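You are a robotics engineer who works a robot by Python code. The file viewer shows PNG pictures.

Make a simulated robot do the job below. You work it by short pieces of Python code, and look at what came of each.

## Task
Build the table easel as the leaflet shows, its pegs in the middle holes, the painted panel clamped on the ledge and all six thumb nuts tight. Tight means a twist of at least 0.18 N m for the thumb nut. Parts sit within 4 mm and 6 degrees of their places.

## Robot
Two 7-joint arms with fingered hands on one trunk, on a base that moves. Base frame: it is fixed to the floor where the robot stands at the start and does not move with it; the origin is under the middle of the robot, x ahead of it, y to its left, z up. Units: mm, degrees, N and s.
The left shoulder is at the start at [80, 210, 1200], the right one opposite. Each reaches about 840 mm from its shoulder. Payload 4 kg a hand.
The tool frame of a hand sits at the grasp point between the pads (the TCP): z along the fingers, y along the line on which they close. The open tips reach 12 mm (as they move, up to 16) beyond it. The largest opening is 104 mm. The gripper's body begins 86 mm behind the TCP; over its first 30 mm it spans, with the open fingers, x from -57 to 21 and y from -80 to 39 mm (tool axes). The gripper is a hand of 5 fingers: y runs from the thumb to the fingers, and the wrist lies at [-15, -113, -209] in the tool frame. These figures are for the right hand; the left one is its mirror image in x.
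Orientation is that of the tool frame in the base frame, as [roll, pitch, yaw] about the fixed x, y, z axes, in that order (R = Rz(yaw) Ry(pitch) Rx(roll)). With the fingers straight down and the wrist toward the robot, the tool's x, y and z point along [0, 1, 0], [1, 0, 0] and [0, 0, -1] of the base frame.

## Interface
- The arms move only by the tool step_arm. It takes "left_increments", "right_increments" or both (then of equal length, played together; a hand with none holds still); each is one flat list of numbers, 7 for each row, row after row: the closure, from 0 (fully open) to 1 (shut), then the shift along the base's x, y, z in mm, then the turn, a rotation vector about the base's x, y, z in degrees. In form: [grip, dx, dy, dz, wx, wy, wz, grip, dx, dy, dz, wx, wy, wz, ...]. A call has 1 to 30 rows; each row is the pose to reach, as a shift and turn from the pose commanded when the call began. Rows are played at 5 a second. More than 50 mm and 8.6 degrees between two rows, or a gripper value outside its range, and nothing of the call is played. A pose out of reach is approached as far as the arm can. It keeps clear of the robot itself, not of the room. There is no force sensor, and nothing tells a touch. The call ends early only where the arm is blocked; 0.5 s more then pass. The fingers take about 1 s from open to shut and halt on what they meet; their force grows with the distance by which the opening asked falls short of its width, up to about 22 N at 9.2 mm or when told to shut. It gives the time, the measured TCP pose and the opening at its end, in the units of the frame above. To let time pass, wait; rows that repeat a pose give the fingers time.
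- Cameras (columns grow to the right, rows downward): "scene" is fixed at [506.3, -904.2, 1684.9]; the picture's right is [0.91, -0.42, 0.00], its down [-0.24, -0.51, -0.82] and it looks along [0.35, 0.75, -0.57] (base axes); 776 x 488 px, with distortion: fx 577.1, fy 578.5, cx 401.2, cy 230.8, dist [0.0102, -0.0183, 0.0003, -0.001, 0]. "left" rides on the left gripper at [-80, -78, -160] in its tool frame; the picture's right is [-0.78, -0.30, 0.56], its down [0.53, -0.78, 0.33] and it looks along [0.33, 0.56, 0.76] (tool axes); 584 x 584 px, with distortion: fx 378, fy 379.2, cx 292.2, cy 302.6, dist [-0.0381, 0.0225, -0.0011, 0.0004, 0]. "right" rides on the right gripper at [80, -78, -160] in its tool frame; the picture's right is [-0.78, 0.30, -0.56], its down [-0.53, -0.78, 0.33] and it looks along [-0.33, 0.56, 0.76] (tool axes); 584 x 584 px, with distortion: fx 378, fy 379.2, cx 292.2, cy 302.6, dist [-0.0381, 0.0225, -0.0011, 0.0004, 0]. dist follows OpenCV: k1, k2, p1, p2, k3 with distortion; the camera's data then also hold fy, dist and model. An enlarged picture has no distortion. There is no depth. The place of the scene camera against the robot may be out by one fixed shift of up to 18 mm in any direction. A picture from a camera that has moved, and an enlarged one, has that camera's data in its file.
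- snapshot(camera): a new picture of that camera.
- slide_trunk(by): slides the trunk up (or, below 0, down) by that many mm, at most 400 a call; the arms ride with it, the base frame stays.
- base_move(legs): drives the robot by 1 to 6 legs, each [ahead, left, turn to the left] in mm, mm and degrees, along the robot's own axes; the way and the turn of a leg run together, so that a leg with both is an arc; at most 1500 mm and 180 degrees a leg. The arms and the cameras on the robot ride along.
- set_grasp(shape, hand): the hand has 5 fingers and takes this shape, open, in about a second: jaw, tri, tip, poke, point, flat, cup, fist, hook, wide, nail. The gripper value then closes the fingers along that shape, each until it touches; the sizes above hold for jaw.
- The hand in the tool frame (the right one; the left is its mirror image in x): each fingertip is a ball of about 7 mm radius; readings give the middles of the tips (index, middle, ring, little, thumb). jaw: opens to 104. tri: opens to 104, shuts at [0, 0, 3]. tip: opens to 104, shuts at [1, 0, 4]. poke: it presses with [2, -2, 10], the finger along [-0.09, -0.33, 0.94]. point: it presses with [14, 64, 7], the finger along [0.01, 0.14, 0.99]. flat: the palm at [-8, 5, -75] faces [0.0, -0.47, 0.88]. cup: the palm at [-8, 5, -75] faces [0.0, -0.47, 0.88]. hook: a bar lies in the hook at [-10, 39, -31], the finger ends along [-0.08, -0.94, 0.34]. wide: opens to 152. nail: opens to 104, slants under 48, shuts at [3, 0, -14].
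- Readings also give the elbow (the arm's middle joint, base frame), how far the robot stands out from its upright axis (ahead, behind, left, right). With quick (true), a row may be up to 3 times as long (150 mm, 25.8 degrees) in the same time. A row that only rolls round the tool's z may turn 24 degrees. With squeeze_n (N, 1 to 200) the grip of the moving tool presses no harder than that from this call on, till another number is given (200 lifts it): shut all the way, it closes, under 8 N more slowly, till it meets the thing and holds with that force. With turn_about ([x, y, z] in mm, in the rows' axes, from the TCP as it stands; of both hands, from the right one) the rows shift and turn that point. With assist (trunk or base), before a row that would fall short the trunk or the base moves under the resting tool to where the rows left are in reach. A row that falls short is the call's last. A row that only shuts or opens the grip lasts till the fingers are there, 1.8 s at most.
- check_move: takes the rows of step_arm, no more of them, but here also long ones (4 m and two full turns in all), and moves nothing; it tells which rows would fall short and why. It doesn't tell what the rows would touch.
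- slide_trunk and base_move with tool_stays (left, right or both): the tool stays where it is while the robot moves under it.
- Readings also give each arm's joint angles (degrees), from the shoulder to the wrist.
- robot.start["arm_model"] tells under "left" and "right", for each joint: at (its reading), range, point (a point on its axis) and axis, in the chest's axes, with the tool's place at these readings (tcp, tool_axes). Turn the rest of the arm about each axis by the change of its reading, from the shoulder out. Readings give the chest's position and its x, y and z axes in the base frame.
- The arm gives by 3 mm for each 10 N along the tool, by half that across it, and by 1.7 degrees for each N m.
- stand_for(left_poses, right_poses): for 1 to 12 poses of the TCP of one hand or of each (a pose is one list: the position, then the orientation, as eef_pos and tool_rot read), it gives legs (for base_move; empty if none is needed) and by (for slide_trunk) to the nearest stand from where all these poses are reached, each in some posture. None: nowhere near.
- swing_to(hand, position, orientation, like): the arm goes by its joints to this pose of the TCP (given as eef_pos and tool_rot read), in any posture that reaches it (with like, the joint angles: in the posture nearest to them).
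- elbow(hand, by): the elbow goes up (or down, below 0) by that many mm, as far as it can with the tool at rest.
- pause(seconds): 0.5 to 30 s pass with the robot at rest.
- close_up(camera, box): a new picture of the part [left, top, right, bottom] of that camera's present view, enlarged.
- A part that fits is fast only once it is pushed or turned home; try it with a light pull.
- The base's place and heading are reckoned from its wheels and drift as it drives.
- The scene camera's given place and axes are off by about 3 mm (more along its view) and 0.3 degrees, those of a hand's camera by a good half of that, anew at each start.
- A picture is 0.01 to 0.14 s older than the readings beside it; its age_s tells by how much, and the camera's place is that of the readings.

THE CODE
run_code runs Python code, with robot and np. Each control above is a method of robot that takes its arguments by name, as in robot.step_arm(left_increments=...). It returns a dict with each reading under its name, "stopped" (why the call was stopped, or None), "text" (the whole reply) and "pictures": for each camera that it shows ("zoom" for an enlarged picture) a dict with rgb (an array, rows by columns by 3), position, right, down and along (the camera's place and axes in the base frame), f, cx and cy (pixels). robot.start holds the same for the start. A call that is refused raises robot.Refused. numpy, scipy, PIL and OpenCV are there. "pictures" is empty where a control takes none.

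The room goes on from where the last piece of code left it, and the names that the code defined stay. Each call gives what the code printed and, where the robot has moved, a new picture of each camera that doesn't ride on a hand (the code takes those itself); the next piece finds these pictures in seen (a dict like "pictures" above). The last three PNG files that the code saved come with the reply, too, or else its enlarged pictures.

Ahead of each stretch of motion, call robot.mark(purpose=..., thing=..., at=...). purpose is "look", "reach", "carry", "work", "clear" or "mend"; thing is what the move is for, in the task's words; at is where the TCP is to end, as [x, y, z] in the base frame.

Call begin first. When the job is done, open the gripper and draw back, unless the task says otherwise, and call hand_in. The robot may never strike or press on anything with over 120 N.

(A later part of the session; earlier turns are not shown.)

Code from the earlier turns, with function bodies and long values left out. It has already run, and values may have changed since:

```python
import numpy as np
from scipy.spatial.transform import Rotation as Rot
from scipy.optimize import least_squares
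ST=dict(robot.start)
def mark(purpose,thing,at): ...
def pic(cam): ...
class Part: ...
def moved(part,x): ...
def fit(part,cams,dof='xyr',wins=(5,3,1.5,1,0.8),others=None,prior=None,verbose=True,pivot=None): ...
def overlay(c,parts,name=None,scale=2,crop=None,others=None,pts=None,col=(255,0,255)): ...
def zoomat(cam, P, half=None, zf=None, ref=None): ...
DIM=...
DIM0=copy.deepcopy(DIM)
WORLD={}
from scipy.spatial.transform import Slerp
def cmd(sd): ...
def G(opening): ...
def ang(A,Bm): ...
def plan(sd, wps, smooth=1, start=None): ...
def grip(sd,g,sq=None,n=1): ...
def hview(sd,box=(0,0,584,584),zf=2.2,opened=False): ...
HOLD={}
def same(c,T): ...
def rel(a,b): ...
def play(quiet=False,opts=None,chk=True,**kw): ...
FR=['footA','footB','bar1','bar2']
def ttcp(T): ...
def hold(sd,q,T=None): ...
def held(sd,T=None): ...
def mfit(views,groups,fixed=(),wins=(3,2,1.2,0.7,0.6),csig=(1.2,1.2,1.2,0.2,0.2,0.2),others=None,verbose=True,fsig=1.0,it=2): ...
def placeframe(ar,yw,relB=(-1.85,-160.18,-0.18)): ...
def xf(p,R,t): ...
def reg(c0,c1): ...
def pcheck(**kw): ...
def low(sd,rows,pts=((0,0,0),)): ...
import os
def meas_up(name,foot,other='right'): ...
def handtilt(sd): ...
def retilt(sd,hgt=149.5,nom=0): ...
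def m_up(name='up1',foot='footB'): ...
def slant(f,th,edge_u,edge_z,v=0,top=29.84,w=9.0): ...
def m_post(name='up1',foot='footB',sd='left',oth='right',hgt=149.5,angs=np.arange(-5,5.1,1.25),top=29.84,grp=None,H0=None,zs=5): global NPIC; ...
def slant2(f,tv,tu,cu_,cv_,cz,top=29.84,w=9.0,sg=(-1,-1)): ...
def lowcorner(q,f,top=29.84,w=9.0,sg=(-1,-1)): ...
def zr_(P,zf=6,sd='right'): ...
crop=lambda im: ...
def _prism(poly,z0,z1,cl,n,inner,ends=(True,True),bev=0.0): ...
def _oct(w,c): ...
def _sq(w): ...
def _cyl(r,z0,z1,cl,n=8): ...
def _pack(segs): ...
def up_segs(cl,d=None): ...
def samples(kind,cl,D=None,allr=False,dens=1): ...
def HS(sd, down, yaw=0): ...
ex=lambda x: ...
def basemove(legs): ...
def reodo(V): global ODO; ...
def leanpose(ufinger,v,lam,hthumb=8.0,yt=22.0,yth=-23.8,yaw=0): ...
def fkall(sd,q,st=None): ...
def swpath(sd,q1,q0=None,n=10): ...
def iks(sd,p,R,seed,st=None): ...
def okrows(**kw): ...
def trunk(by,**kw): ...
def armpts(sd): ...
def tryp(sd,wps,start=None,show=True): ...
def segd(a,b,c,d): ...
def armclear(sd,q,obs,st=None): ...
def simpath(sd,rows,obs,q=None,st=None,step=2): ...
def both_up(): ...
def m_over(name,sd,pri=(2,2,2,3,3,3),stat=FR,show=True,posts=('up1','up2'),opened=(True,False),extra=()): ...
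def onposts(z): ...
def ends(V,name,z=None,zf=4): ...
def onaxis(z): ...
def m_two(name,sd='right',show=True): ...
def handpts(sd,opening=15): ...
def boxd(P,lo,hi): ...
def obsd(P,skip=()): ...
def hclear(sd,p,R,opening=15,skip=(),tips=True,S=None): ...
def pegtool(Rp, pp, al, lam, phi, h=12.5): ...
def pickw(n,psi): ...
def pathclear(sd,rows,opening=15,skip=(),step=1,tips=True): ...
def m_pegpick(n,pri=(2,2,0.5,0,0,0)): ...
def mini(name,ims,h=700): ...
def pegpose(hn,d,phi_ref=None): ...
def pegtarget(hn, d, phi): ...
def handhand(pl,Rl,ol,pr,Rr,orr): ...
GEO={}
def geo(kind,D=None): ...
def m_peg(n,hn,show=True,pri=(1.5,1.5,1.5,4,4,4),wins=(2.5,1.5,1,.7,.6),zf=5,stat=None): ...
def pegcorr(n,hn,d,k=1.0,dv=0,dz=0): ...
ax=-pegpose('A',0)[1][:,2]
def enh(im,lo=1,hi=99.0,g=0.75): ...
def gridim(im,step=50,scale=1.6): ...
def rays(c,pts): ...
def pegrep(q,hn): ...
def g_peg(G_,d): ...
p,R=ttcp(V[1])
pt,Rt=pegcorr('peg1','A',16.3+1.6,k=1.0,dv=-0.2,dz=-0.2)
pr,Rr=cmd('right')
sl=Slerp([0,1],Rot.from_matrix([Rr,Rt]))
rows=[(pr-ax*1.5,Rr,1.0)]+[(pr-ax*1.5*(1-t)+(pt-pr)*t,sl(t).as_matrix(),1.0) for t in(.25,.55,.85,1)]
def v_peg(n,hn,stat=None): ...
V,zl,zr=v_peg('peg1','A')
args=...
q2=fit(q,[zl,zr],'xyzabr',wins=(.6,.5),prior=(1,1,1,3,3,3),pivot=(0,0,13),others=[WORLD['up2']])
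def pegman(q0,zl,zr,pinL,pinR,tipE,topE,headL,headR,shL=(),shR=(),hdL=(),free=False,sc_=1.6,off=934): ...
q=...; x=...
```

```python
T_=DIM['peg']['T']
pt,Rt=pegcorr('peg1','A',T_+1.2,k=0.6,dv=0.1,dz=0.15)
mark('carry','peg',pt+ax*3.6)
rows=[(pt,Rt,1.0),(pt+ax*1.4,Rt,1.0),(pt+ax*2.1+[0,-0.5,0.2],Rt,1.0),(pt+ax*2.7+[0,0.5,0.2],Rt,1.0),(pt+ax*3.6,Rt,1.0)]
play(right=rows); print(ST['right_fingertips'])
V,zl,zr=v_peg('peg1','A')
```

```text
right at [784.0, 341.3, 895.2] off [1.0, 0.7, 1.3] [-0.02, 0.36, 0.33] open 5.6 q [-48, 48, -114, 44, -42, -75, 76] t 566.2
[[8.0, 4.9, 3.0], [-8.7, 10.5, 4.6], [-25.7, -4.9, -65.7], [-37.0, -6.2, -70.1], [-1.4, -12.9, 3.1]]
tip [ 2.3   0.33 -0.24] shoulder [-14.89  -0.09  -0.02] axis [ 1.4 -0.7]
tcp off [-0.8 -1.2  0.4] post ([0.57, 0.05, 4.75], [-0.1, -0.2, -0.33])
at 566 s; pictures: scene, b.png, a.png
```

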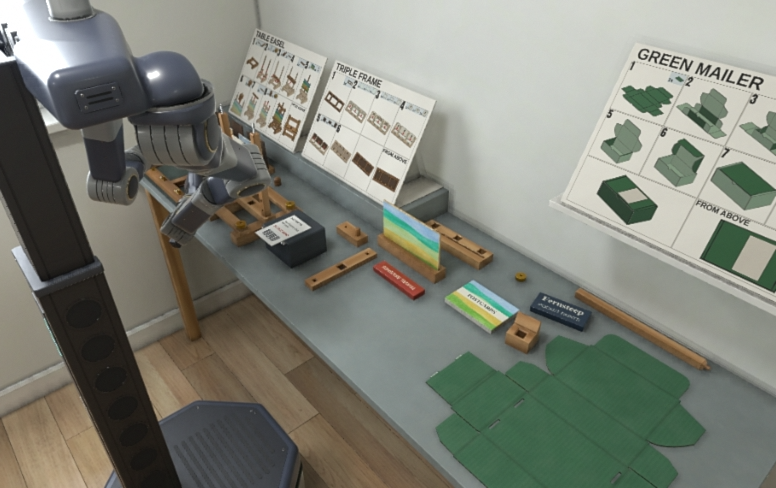

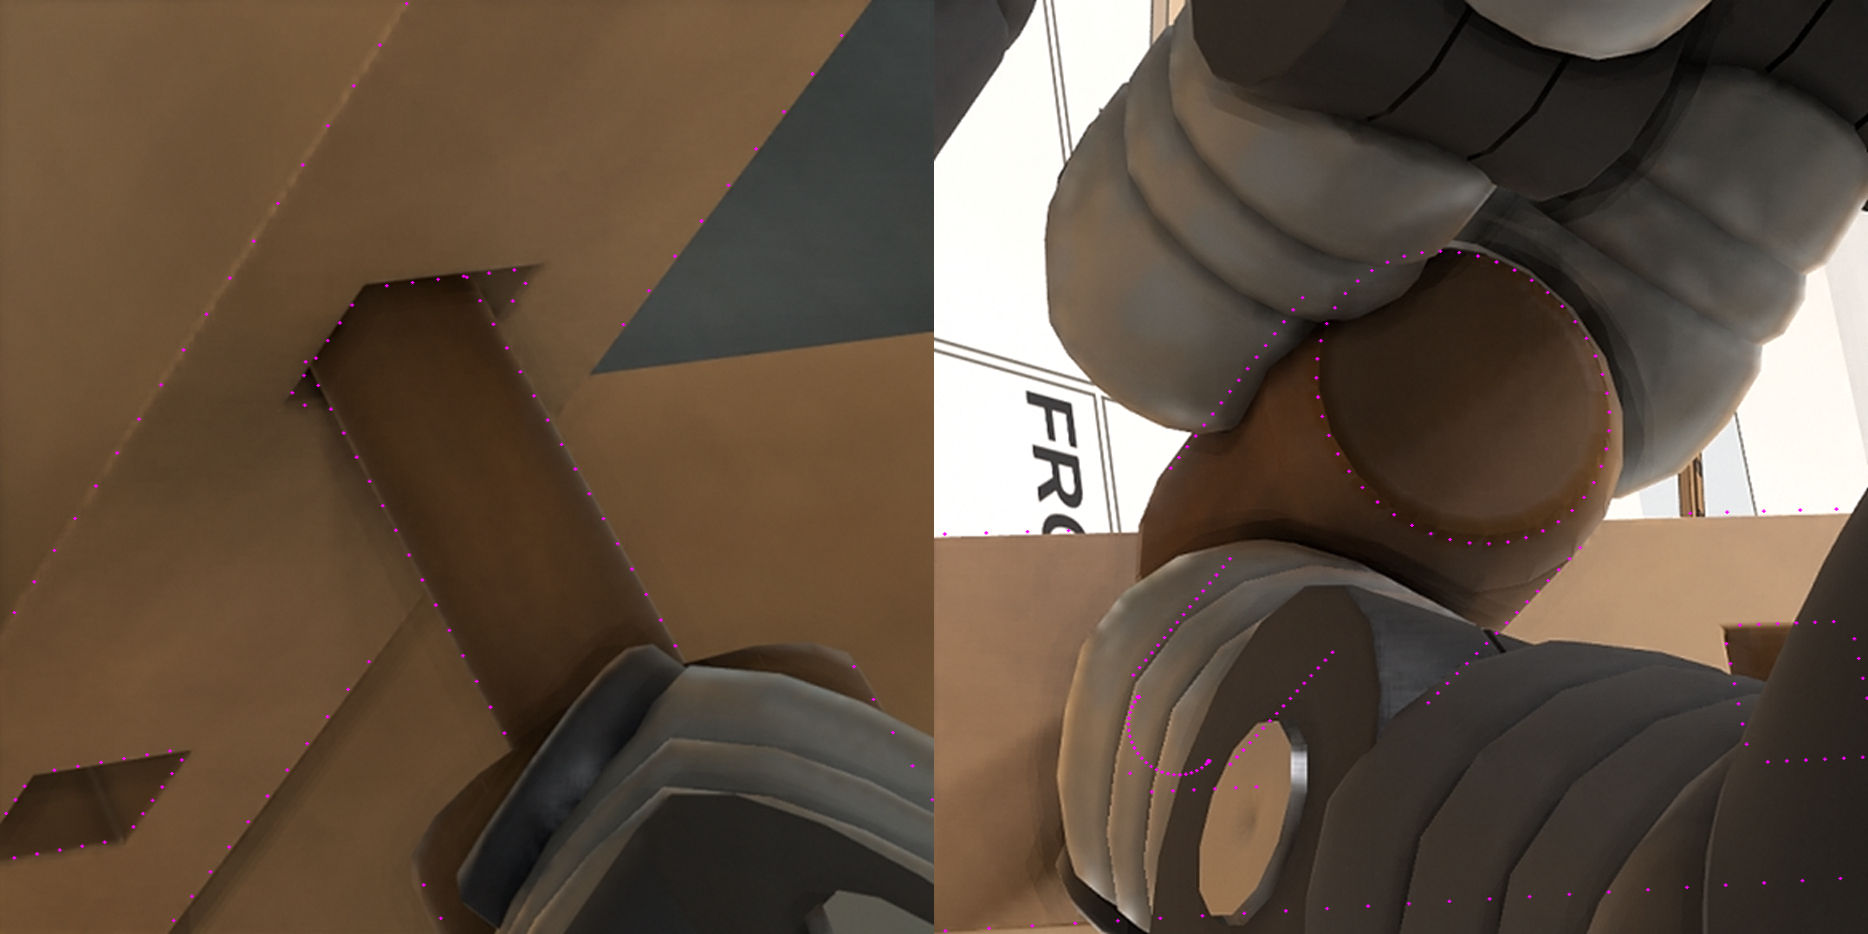

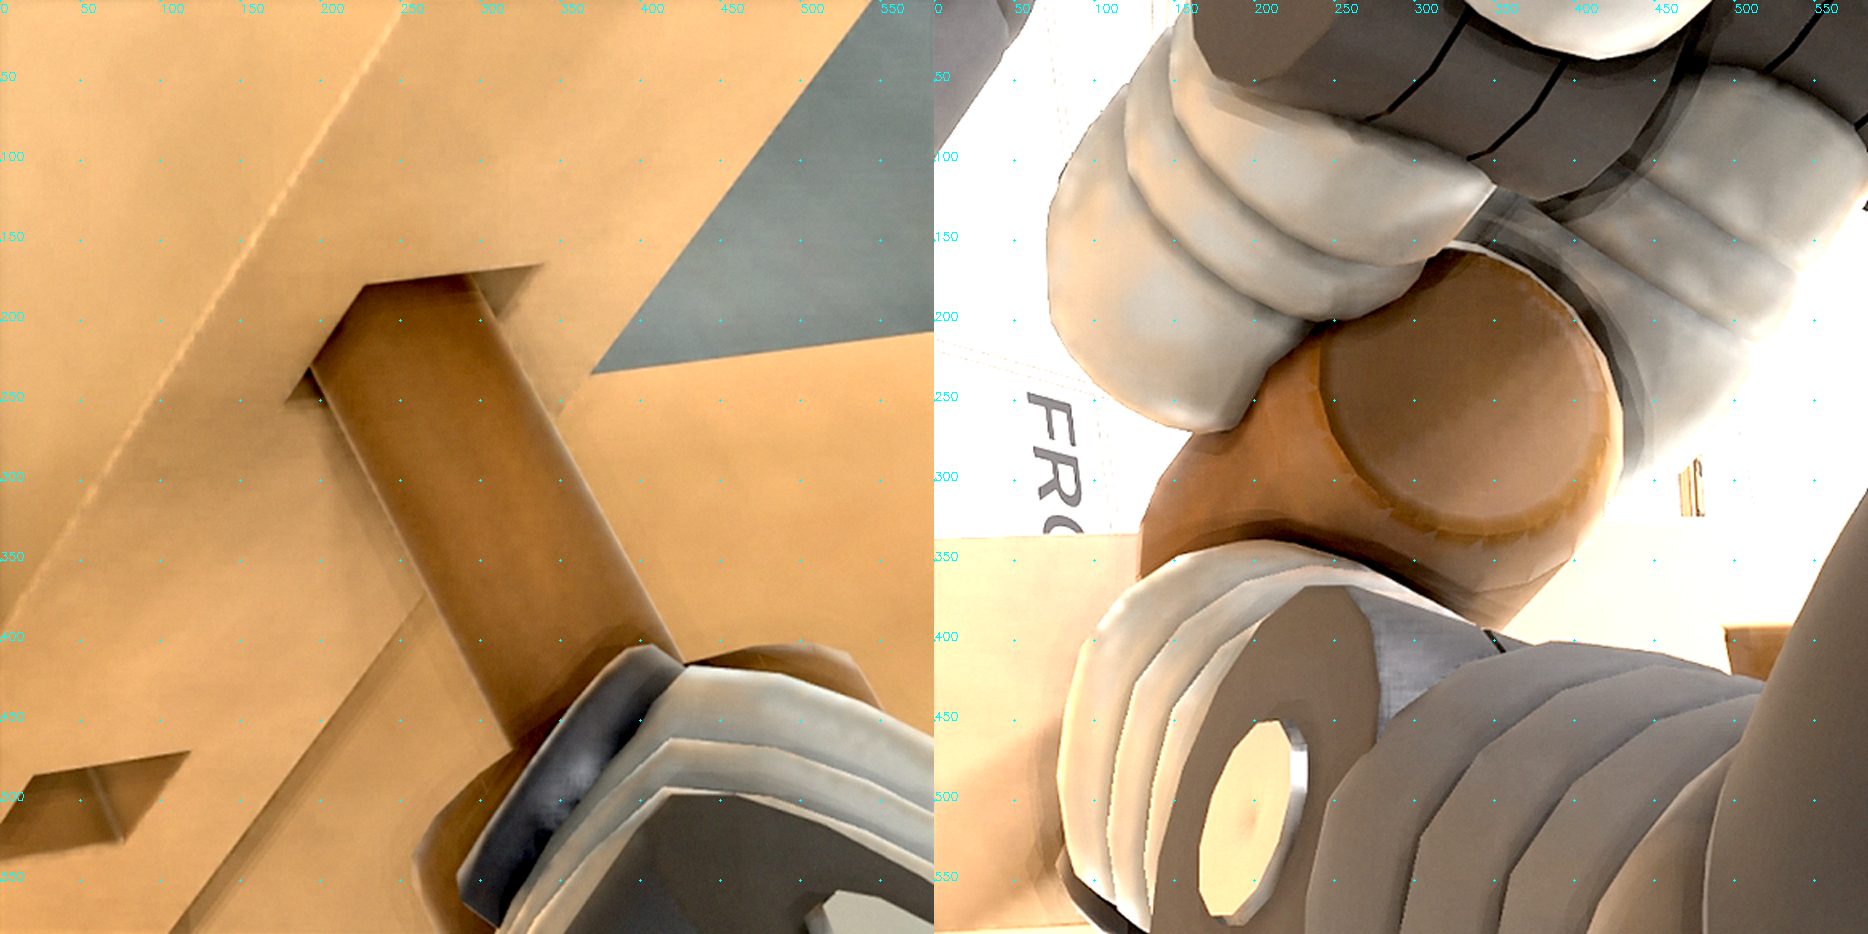

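```python
pr,Rr=cmd('right')
mark('work','peg',pr+ax*17)
play(right=[(pr+ax*d,Rr,1.0) for d in(3,6.5,10,13,15.5,17)]); print(ST['right_fingertips'])
V,zl,zr=v_peg('peg1','A')
```

```text
right at [801.3, 340.9, 894.1] off [1.3, 0.4, 0.2] [-0.07, 0.26, 0.41] open 6.3 q [-47, 49, -114, 43, -42, -73, 78] t 567.8
[[7.7, 5.3, 3.4], [-8.7, 10.5, 4.6], [-25.7, -4.9, -65.7], [-37.0, -6.2, -70.1], [-0.6, -11.9, 2.3]]
tip [19.07  0.6  -0.3 ] shoulder [ 1.88  0.21 -0.18] axis [ 1.3 -0.4]
tcp off [-0.4 -0.9  0.3] post ([0.66, 0.07, 4.71], [-0.07, 0.12, -0.24])
at 568 s; pictures: scene, b.png, a.png
```

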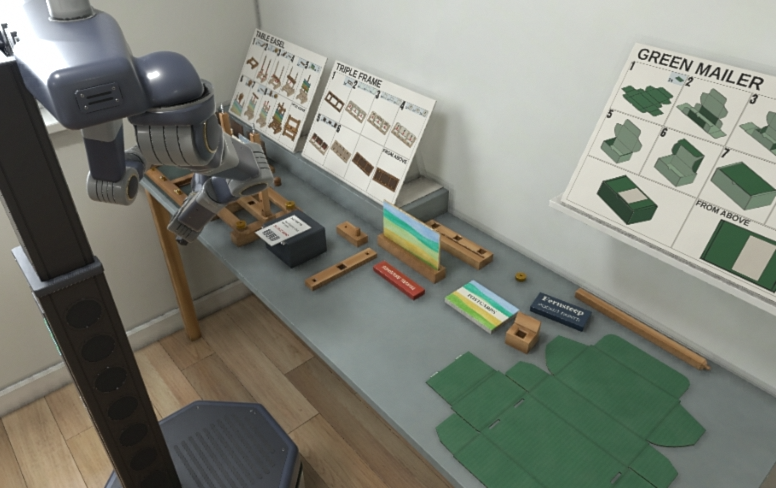

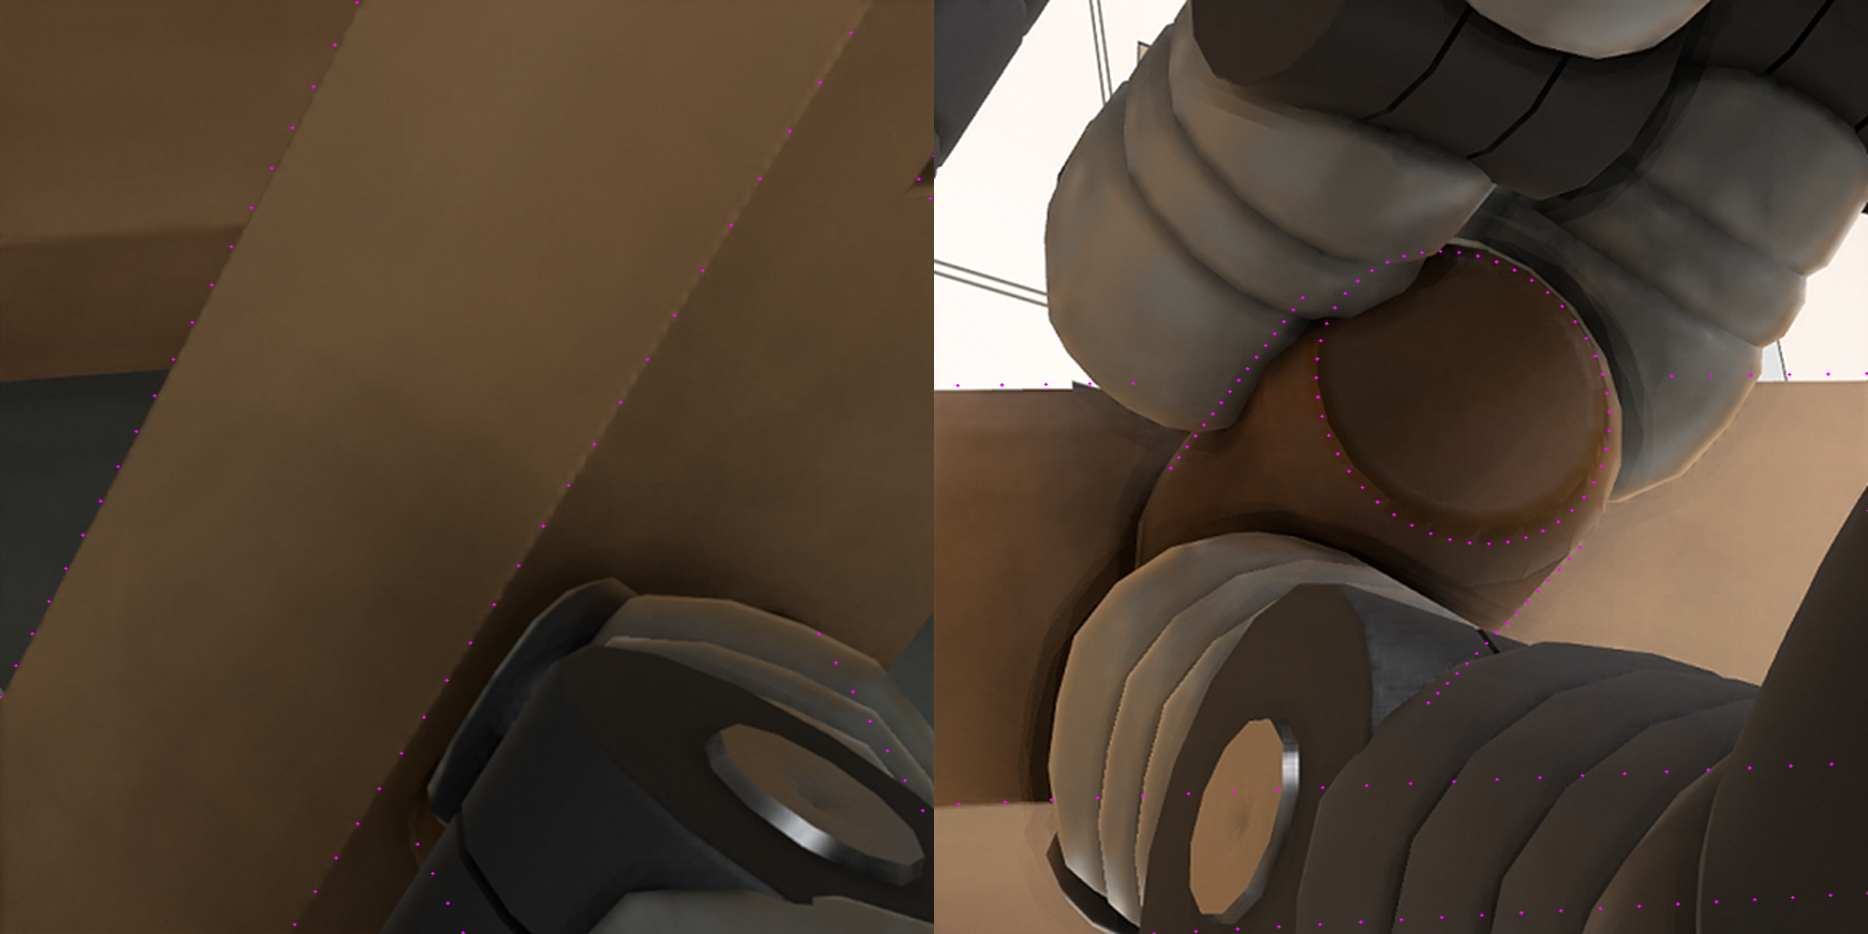

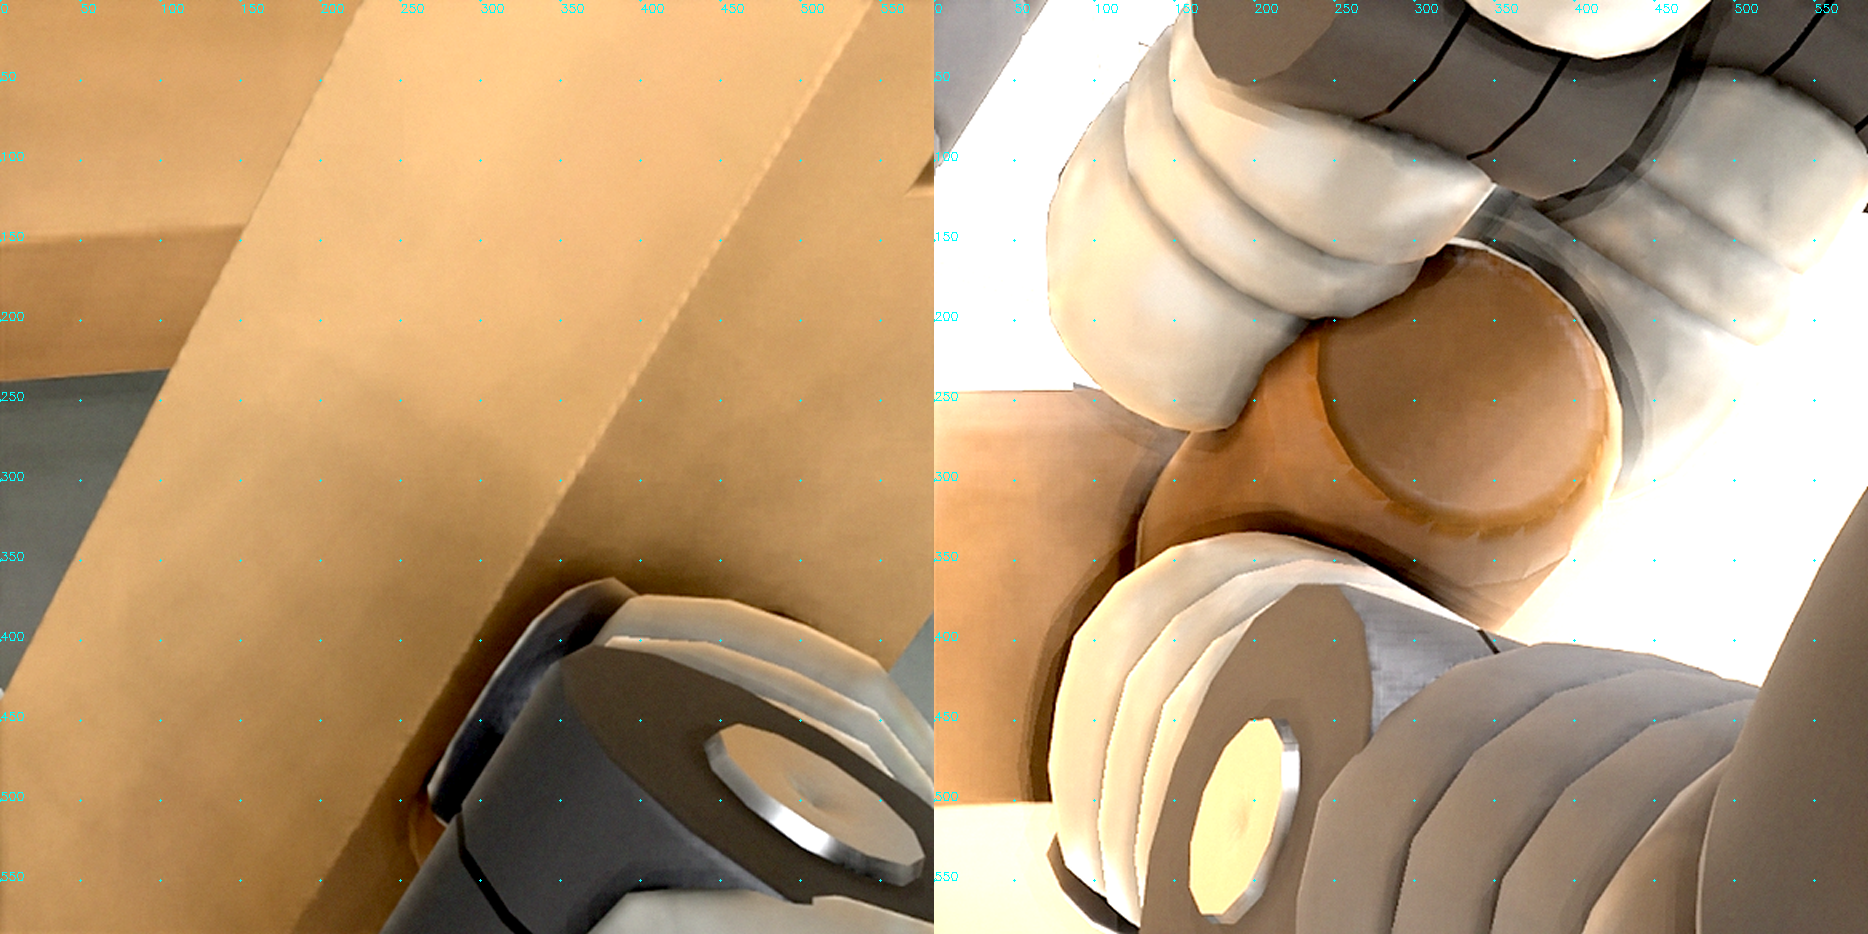

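```python
pr,Rr=cmd('right')
mark('work','peg',pr+ax*3.5)
play(right=[(pr+ax*d,Rr,1.0) for d in(1.8,3.5)]); print(ST['right_fingertips'])
V,zl,zr=v_peg('peg1','A'); os.remove('a.png')
```

```text
right at [803.1, 339.6, 895.1] off [-0.4, -0.8, 1.2] [-0.07, 0.26, 0.51] open 6.3 q [-46, 49, -114, 43, -43, -73, 78] t 568.7
[[8.5, 4.2, 3.1], [-8.8, 11.1, 3.3], [-25.7, -4.9, -65.7], [-37.0, -6.2, -70.1], [-0.5, -10.7, 3.0]]
tip [19.85  0.36  0.04] shoulder [ 2.65 -0.04 -0.01] axis [1.3 0.2]
tcp off [-2.4 -1.2  0.5] post ([0.58, 0.04, 4.72], [-0.08, 0.65, -0.14])
at 569 s; pictures: scene, b.png
```

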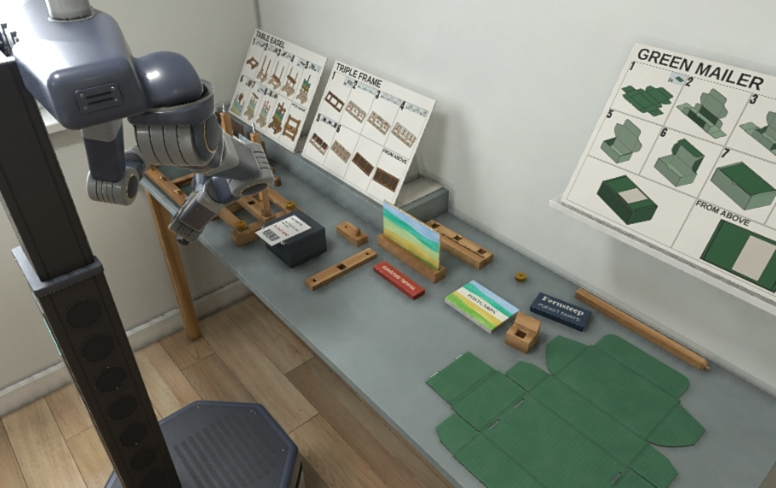

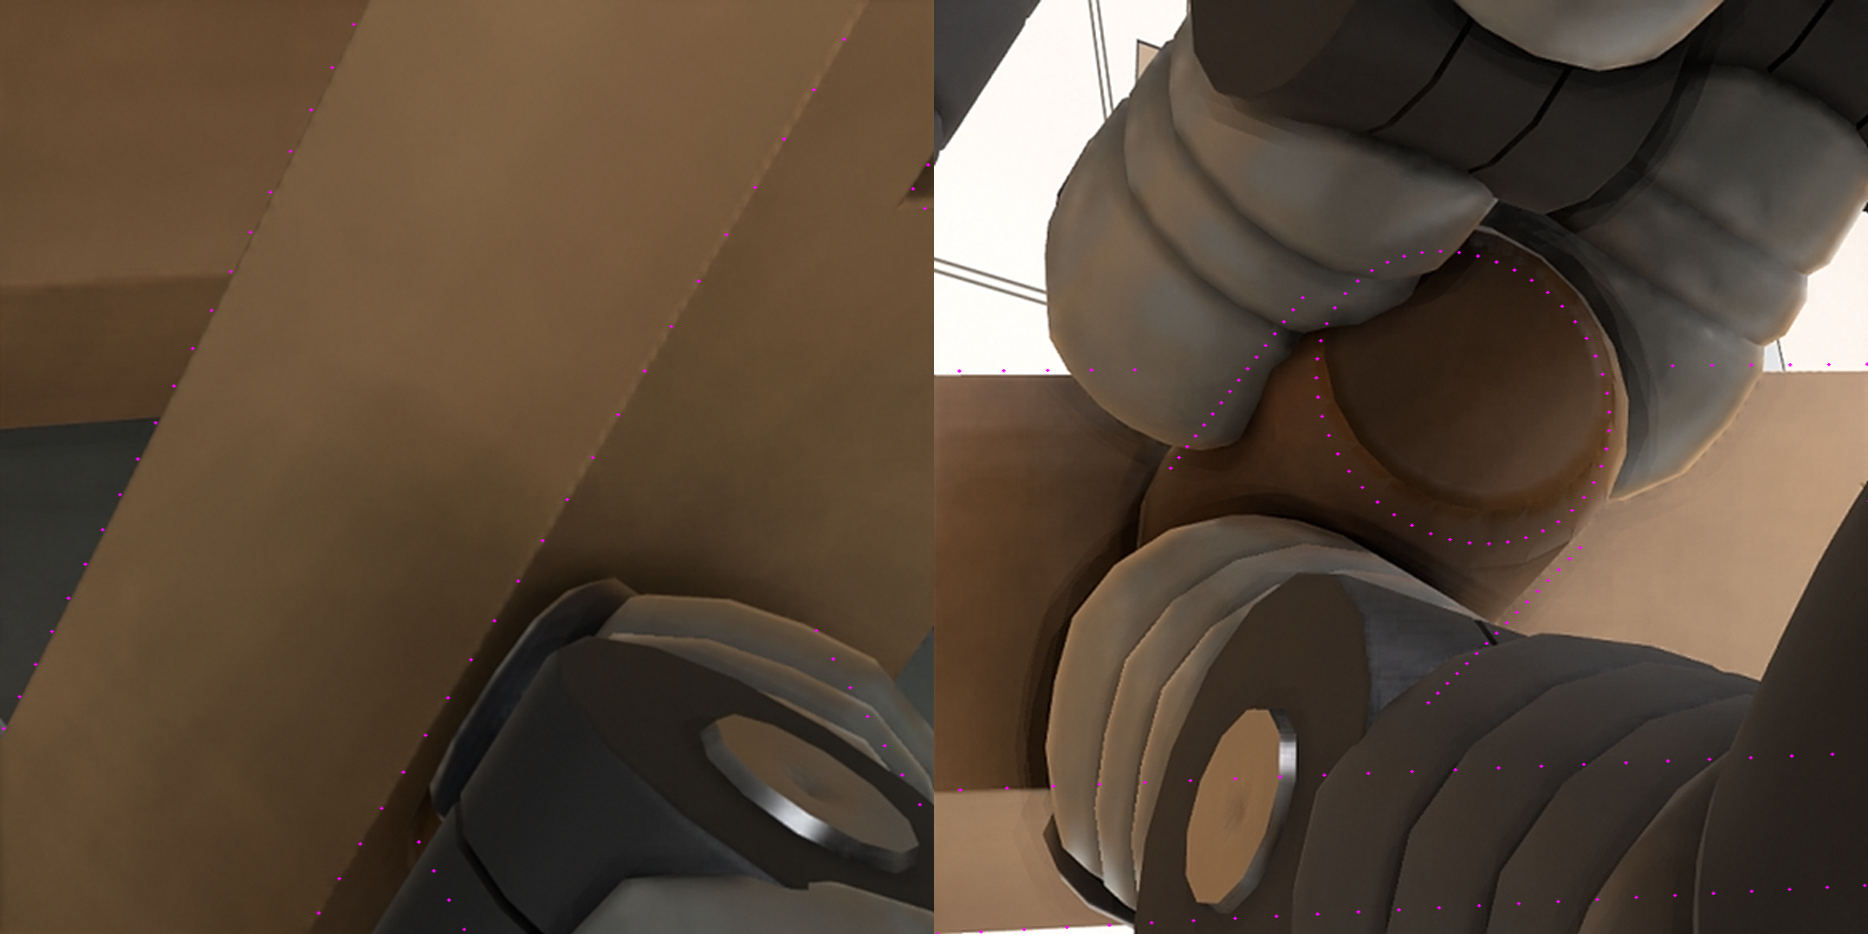

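```python
pr,Rr=cmd('right')
mark('work','peg',pr-ax*6)
play(right=[(pr+ax*d,Rr,1.0) for d in(2.6,2.6,-1,-4,-6.5)]); print(ST['right_fingertips'])
V,zl,zr=v_peg('peg1','A'); os.remove('a.png')
```

```text
right at [797.9, 339.6, 894.3] off [0.9, -0.9, 0.4] [-0.13, 0.34, 0.34] open 5.6 q [-47, 49, -114, 43, -43, -73, 78] t 570.0
[[7.7, 4.2, 4.3], [-8.8, 11.0, 3.7], [-25.7, -4.9, -65.7], [-37.0, -6.2, -70.1], [-0.1, -11.7, 3.2]]
tip [17.16 -0.13 -0.2 ] shoulder [-0.03 -0.49  0.05] axis [ 1.2 -0.8]
tcp off [ 0.  -1.5  0.4] post ([0.68, 0.04, 4.63], [-0.13, -0.28, -0.19])
at 570 s; pictures: scene, b.png
```

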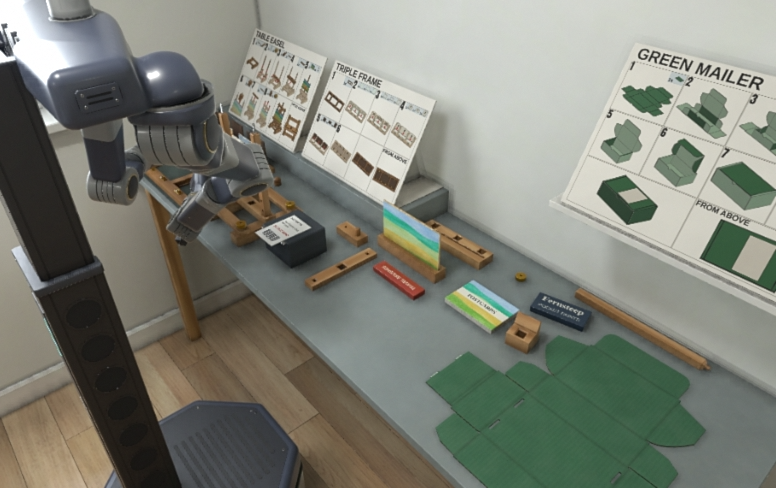

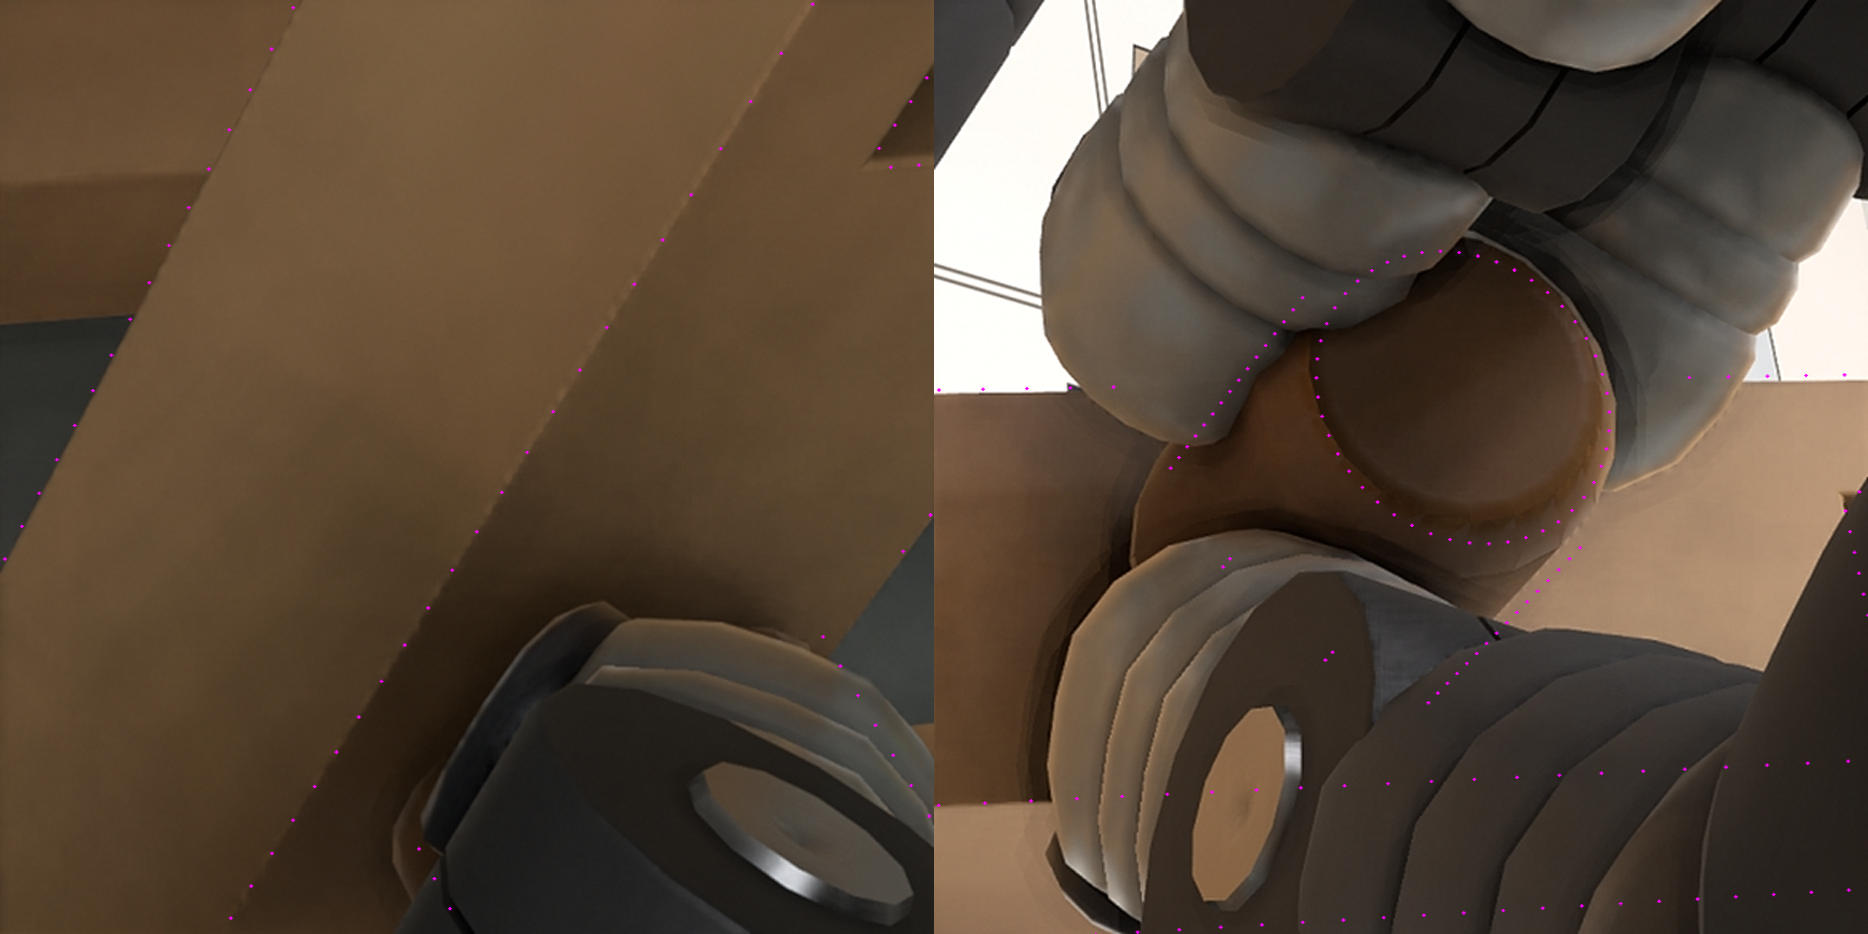

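```python
pr,Rr=cmd('right')
mark('work','peg',pr-ax*3)
play(right=[(pr-ax*d,Rr,1.0) for d in(1.5,3)]); print(ST['right_fingertips'])
V,zl,zr=v_peg('peg1','A'); os.remove('a.png')
```

```text
right at [795.6, 341.2, 894.3] off [1.6, 0.7, 0.4] [-0.13, 0.34, 0.34] open 5.4 q [-47, 49, -114, 44, -42, -74, 77] t 570.9
[[7.7, 4.2, 4.3], [-8.8, 11.0, 3.7], [-25.7, -4.9, -65.7], [-37.0, -6.2, -70.1], [-0.1, -11.7, 3.2]]
tip [14.28  0.25  0.68] shoulder [-2.91 -0.11  0.93] axis [ 1.2 -0.8]
tcp off [ 0.1 -1.2  1.3] post ([0.59, 0.02, 4.62], [-0.16, -0.27, -0.15])
at 571 s; pictures: scene, b.png
```

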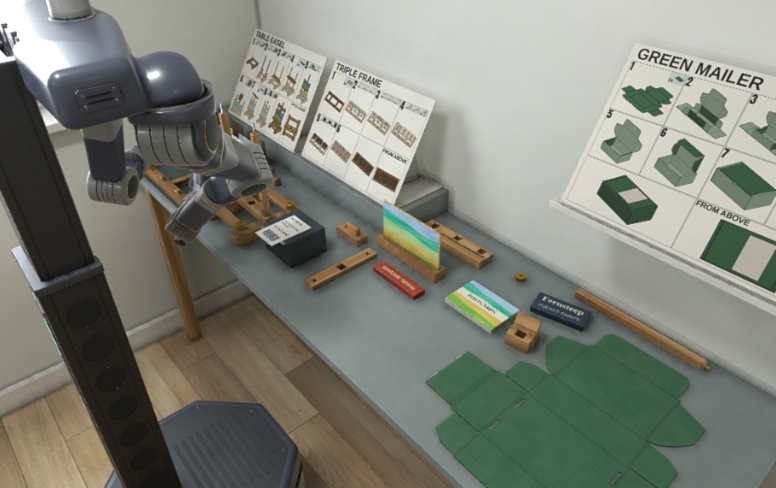

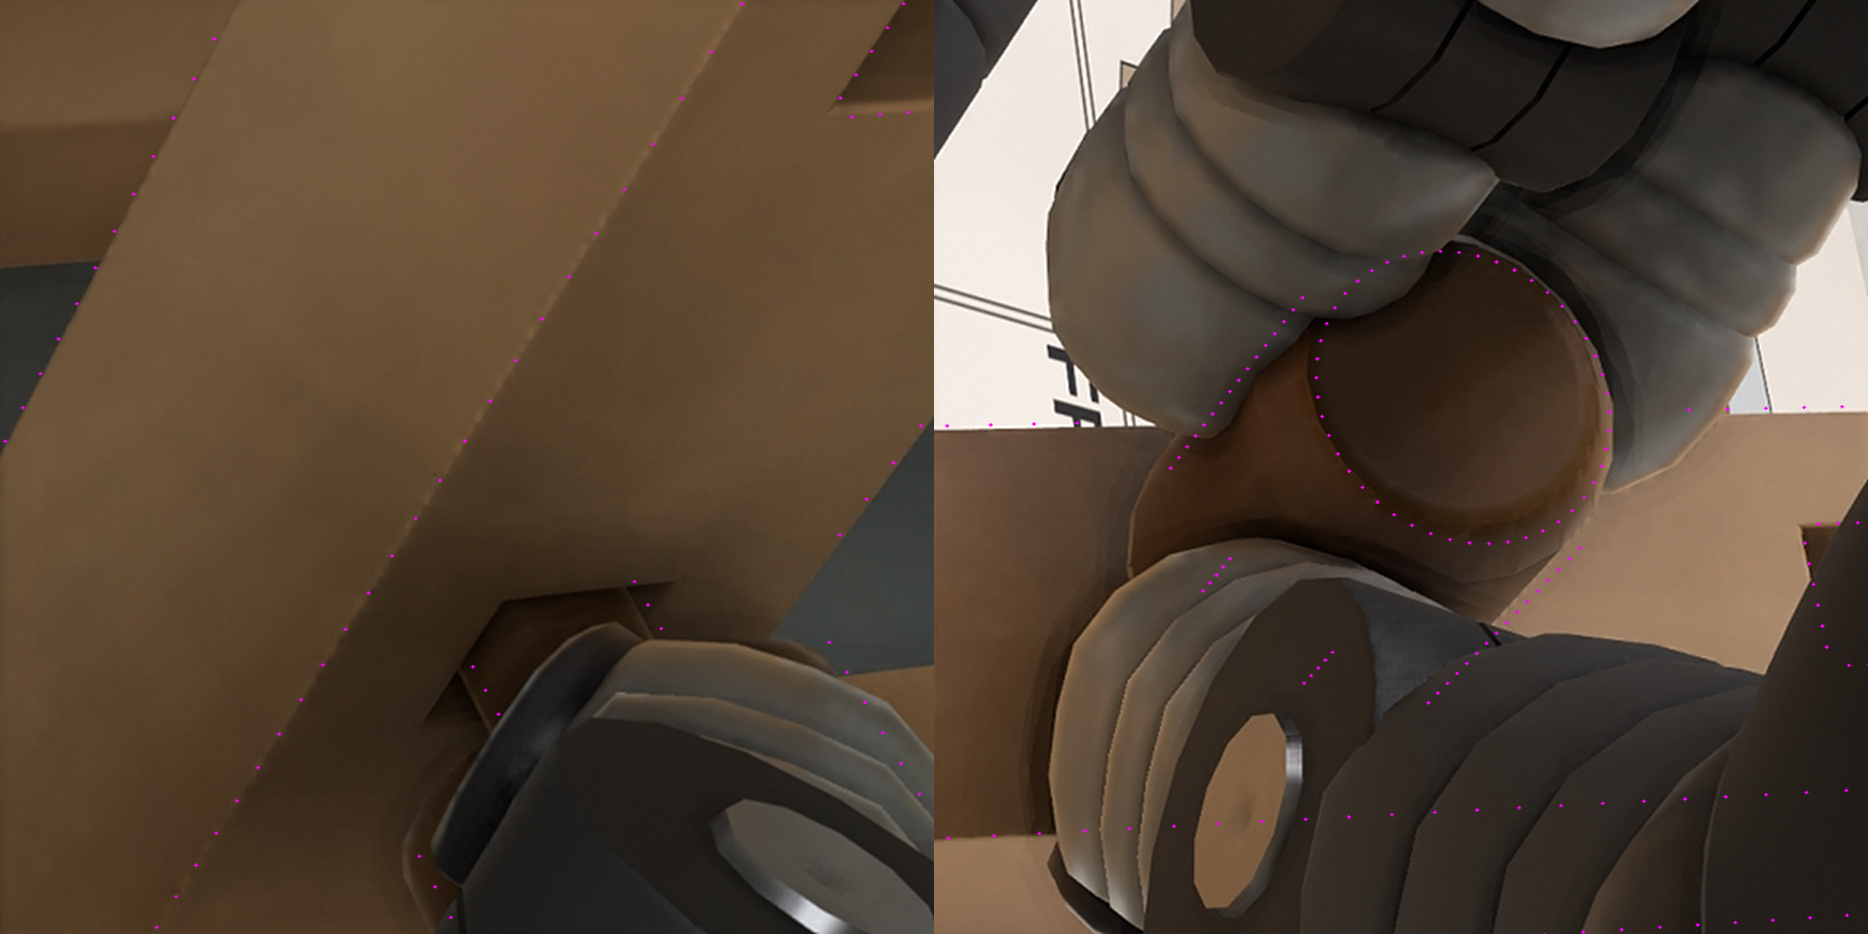

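```python
pr,Rr=cmd('right')
mark('work','peg',pr+ax*6)
play(right=[(pr+ax*d+[0,0.2,-0.3],Rr,1.0) for d in(2.5,5,6)])
mark('clear','peg',pr-ax*25)
grip('right',G(30))
pr,Rr=cmd('right')
play(right=plan('right',[(pr-ax*32+[0,0,4],Rr,None,70)]))
HOLD.pop('right',None)
hp,Rp=pegpose('A',0); WORLD['peg1']=Part('peg1','peg',hp,R=Rp)
TL=hview('left',opened=True); TR=hview('right',opened=True)
V=mfit([TL,TR],[(['up2'],(.2,.2,.3,.6,.6,.6),WORLD['up2'].w([0,0,13])),(['rail'],(.3,.3,2,1,1,.3))],fixed=FR+['nut2','nut3','up1'],csig=(2,2,2,.25,.25,.25),wins=(4,2,1.2,.7,.6))
hp,Rp=pegpose('A',0); q=Part('peg1','peg',hp,R=Rp)
cl=same(pic('left'),V[0]); cr=same(pic('right'),V[1])
zl=same(zoomat('left',np.array([q.w([0,0,8])]),zf=6,ref=cl),V[0]); zr=same(zoomat('right',np.array([q.w([0,0,10])]),zf=5,ref=cr),V[1])
q=fit(q,[zl],'xyzabr',wins=(3,2,1,.6),prior=(3,.2,.2,1,1,1),others=[WORLD['up2']]); WORLD['peg1']=q; pegrep(q,'A')
mini('a.png',[overlay(zl,[q,WORLD['up2']],scale=1.6),overlay(zr,[q,WORLD['up2']],scale=1.6)],h=930)
```

```text
right at [800.7, 341.5, 893.7] off [0.7, 0.8, 0.1] [-0.07, 0.26, 0.41] open 6.3 q [-46, 49, -114, 43, -43, -73, 78] t 572.0
right at [800.8, 341.4, 894.0] off [0.8, 0.8, 0.4] [-0.02, 0.36, 0.43] open 30.9 q [-46, 49, -114, 43, -43, -73, 78] t 573.5
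  tips [[8.7, 20.9, 3.9], [-8.4, 21.9, 4.0], [-25.7, -6.4, -57.2], [-37.3, -8.1, -64.2], [-1.3, -24.3, 2.9]]
right at [769.0, 341.9, 899.1] off [1.0, 1.0, 1.5] [-0.02, 0.36, 0.43] open 30.9 q [-49, 48, -114, 46, -41, -77, 75] t 574.9
  left [-2.74, 0.38, 0.77, 0.05, 0.02, -0.18] {'up2': (305, 0.06), 'bar1': (63, 0.37), 'nut3': (78, 0.14), 'footA': (26, 0.23), 'rail': (405, 0.05), 'footB': (46, 0.07), 'up1': (71, 0.11), 'bar2': (22, 0.16), 'nut2': (8, 0.46)}
  right [-0.24, -0.94, 0.61, -0.29, 0.07, -0.04] {'up2': (155, 0.09), 'footA': (88, 0.04), 'bar2': (52, 0.26), 'nut2': (185, 0.2), 'rail': (25, 0.03)}
   up2 [823.82, 340.71, 804.6] [-0.03, -0.01, -0.1] d [0.08, -0.12, 0.03, 0.13, 0.26, 0.04] sd [0.11, 0.1, 0.1, 0.09, 0.1, 0.23]
   rail [822.48, 260.87, 830.74] [0.09, 0.18, -0.66] d [-0.23, 0.19, 0.51, 0.18, 0.44, 0.12] sd [0.08, 0.12, 0.11, 0.07, 0.2, 0.06]
peg1 p=[815.28, 340.83, 895.95] yaw=179.25 zaxis=[-0.999, -0.001, -0.041] d [0.51, 0.05, 0.05, -0.0, -2.33, 0.14] sd [0.09, 0.15, 0.17, 1.0, 0.57, 0.5] [(37, 0.17)]
tip [17.69  0.1   0.75] shoulder [0.51 0.05 0.05] axis [0.1 2.3]
at 575 s; pictures: scene, a.png
```

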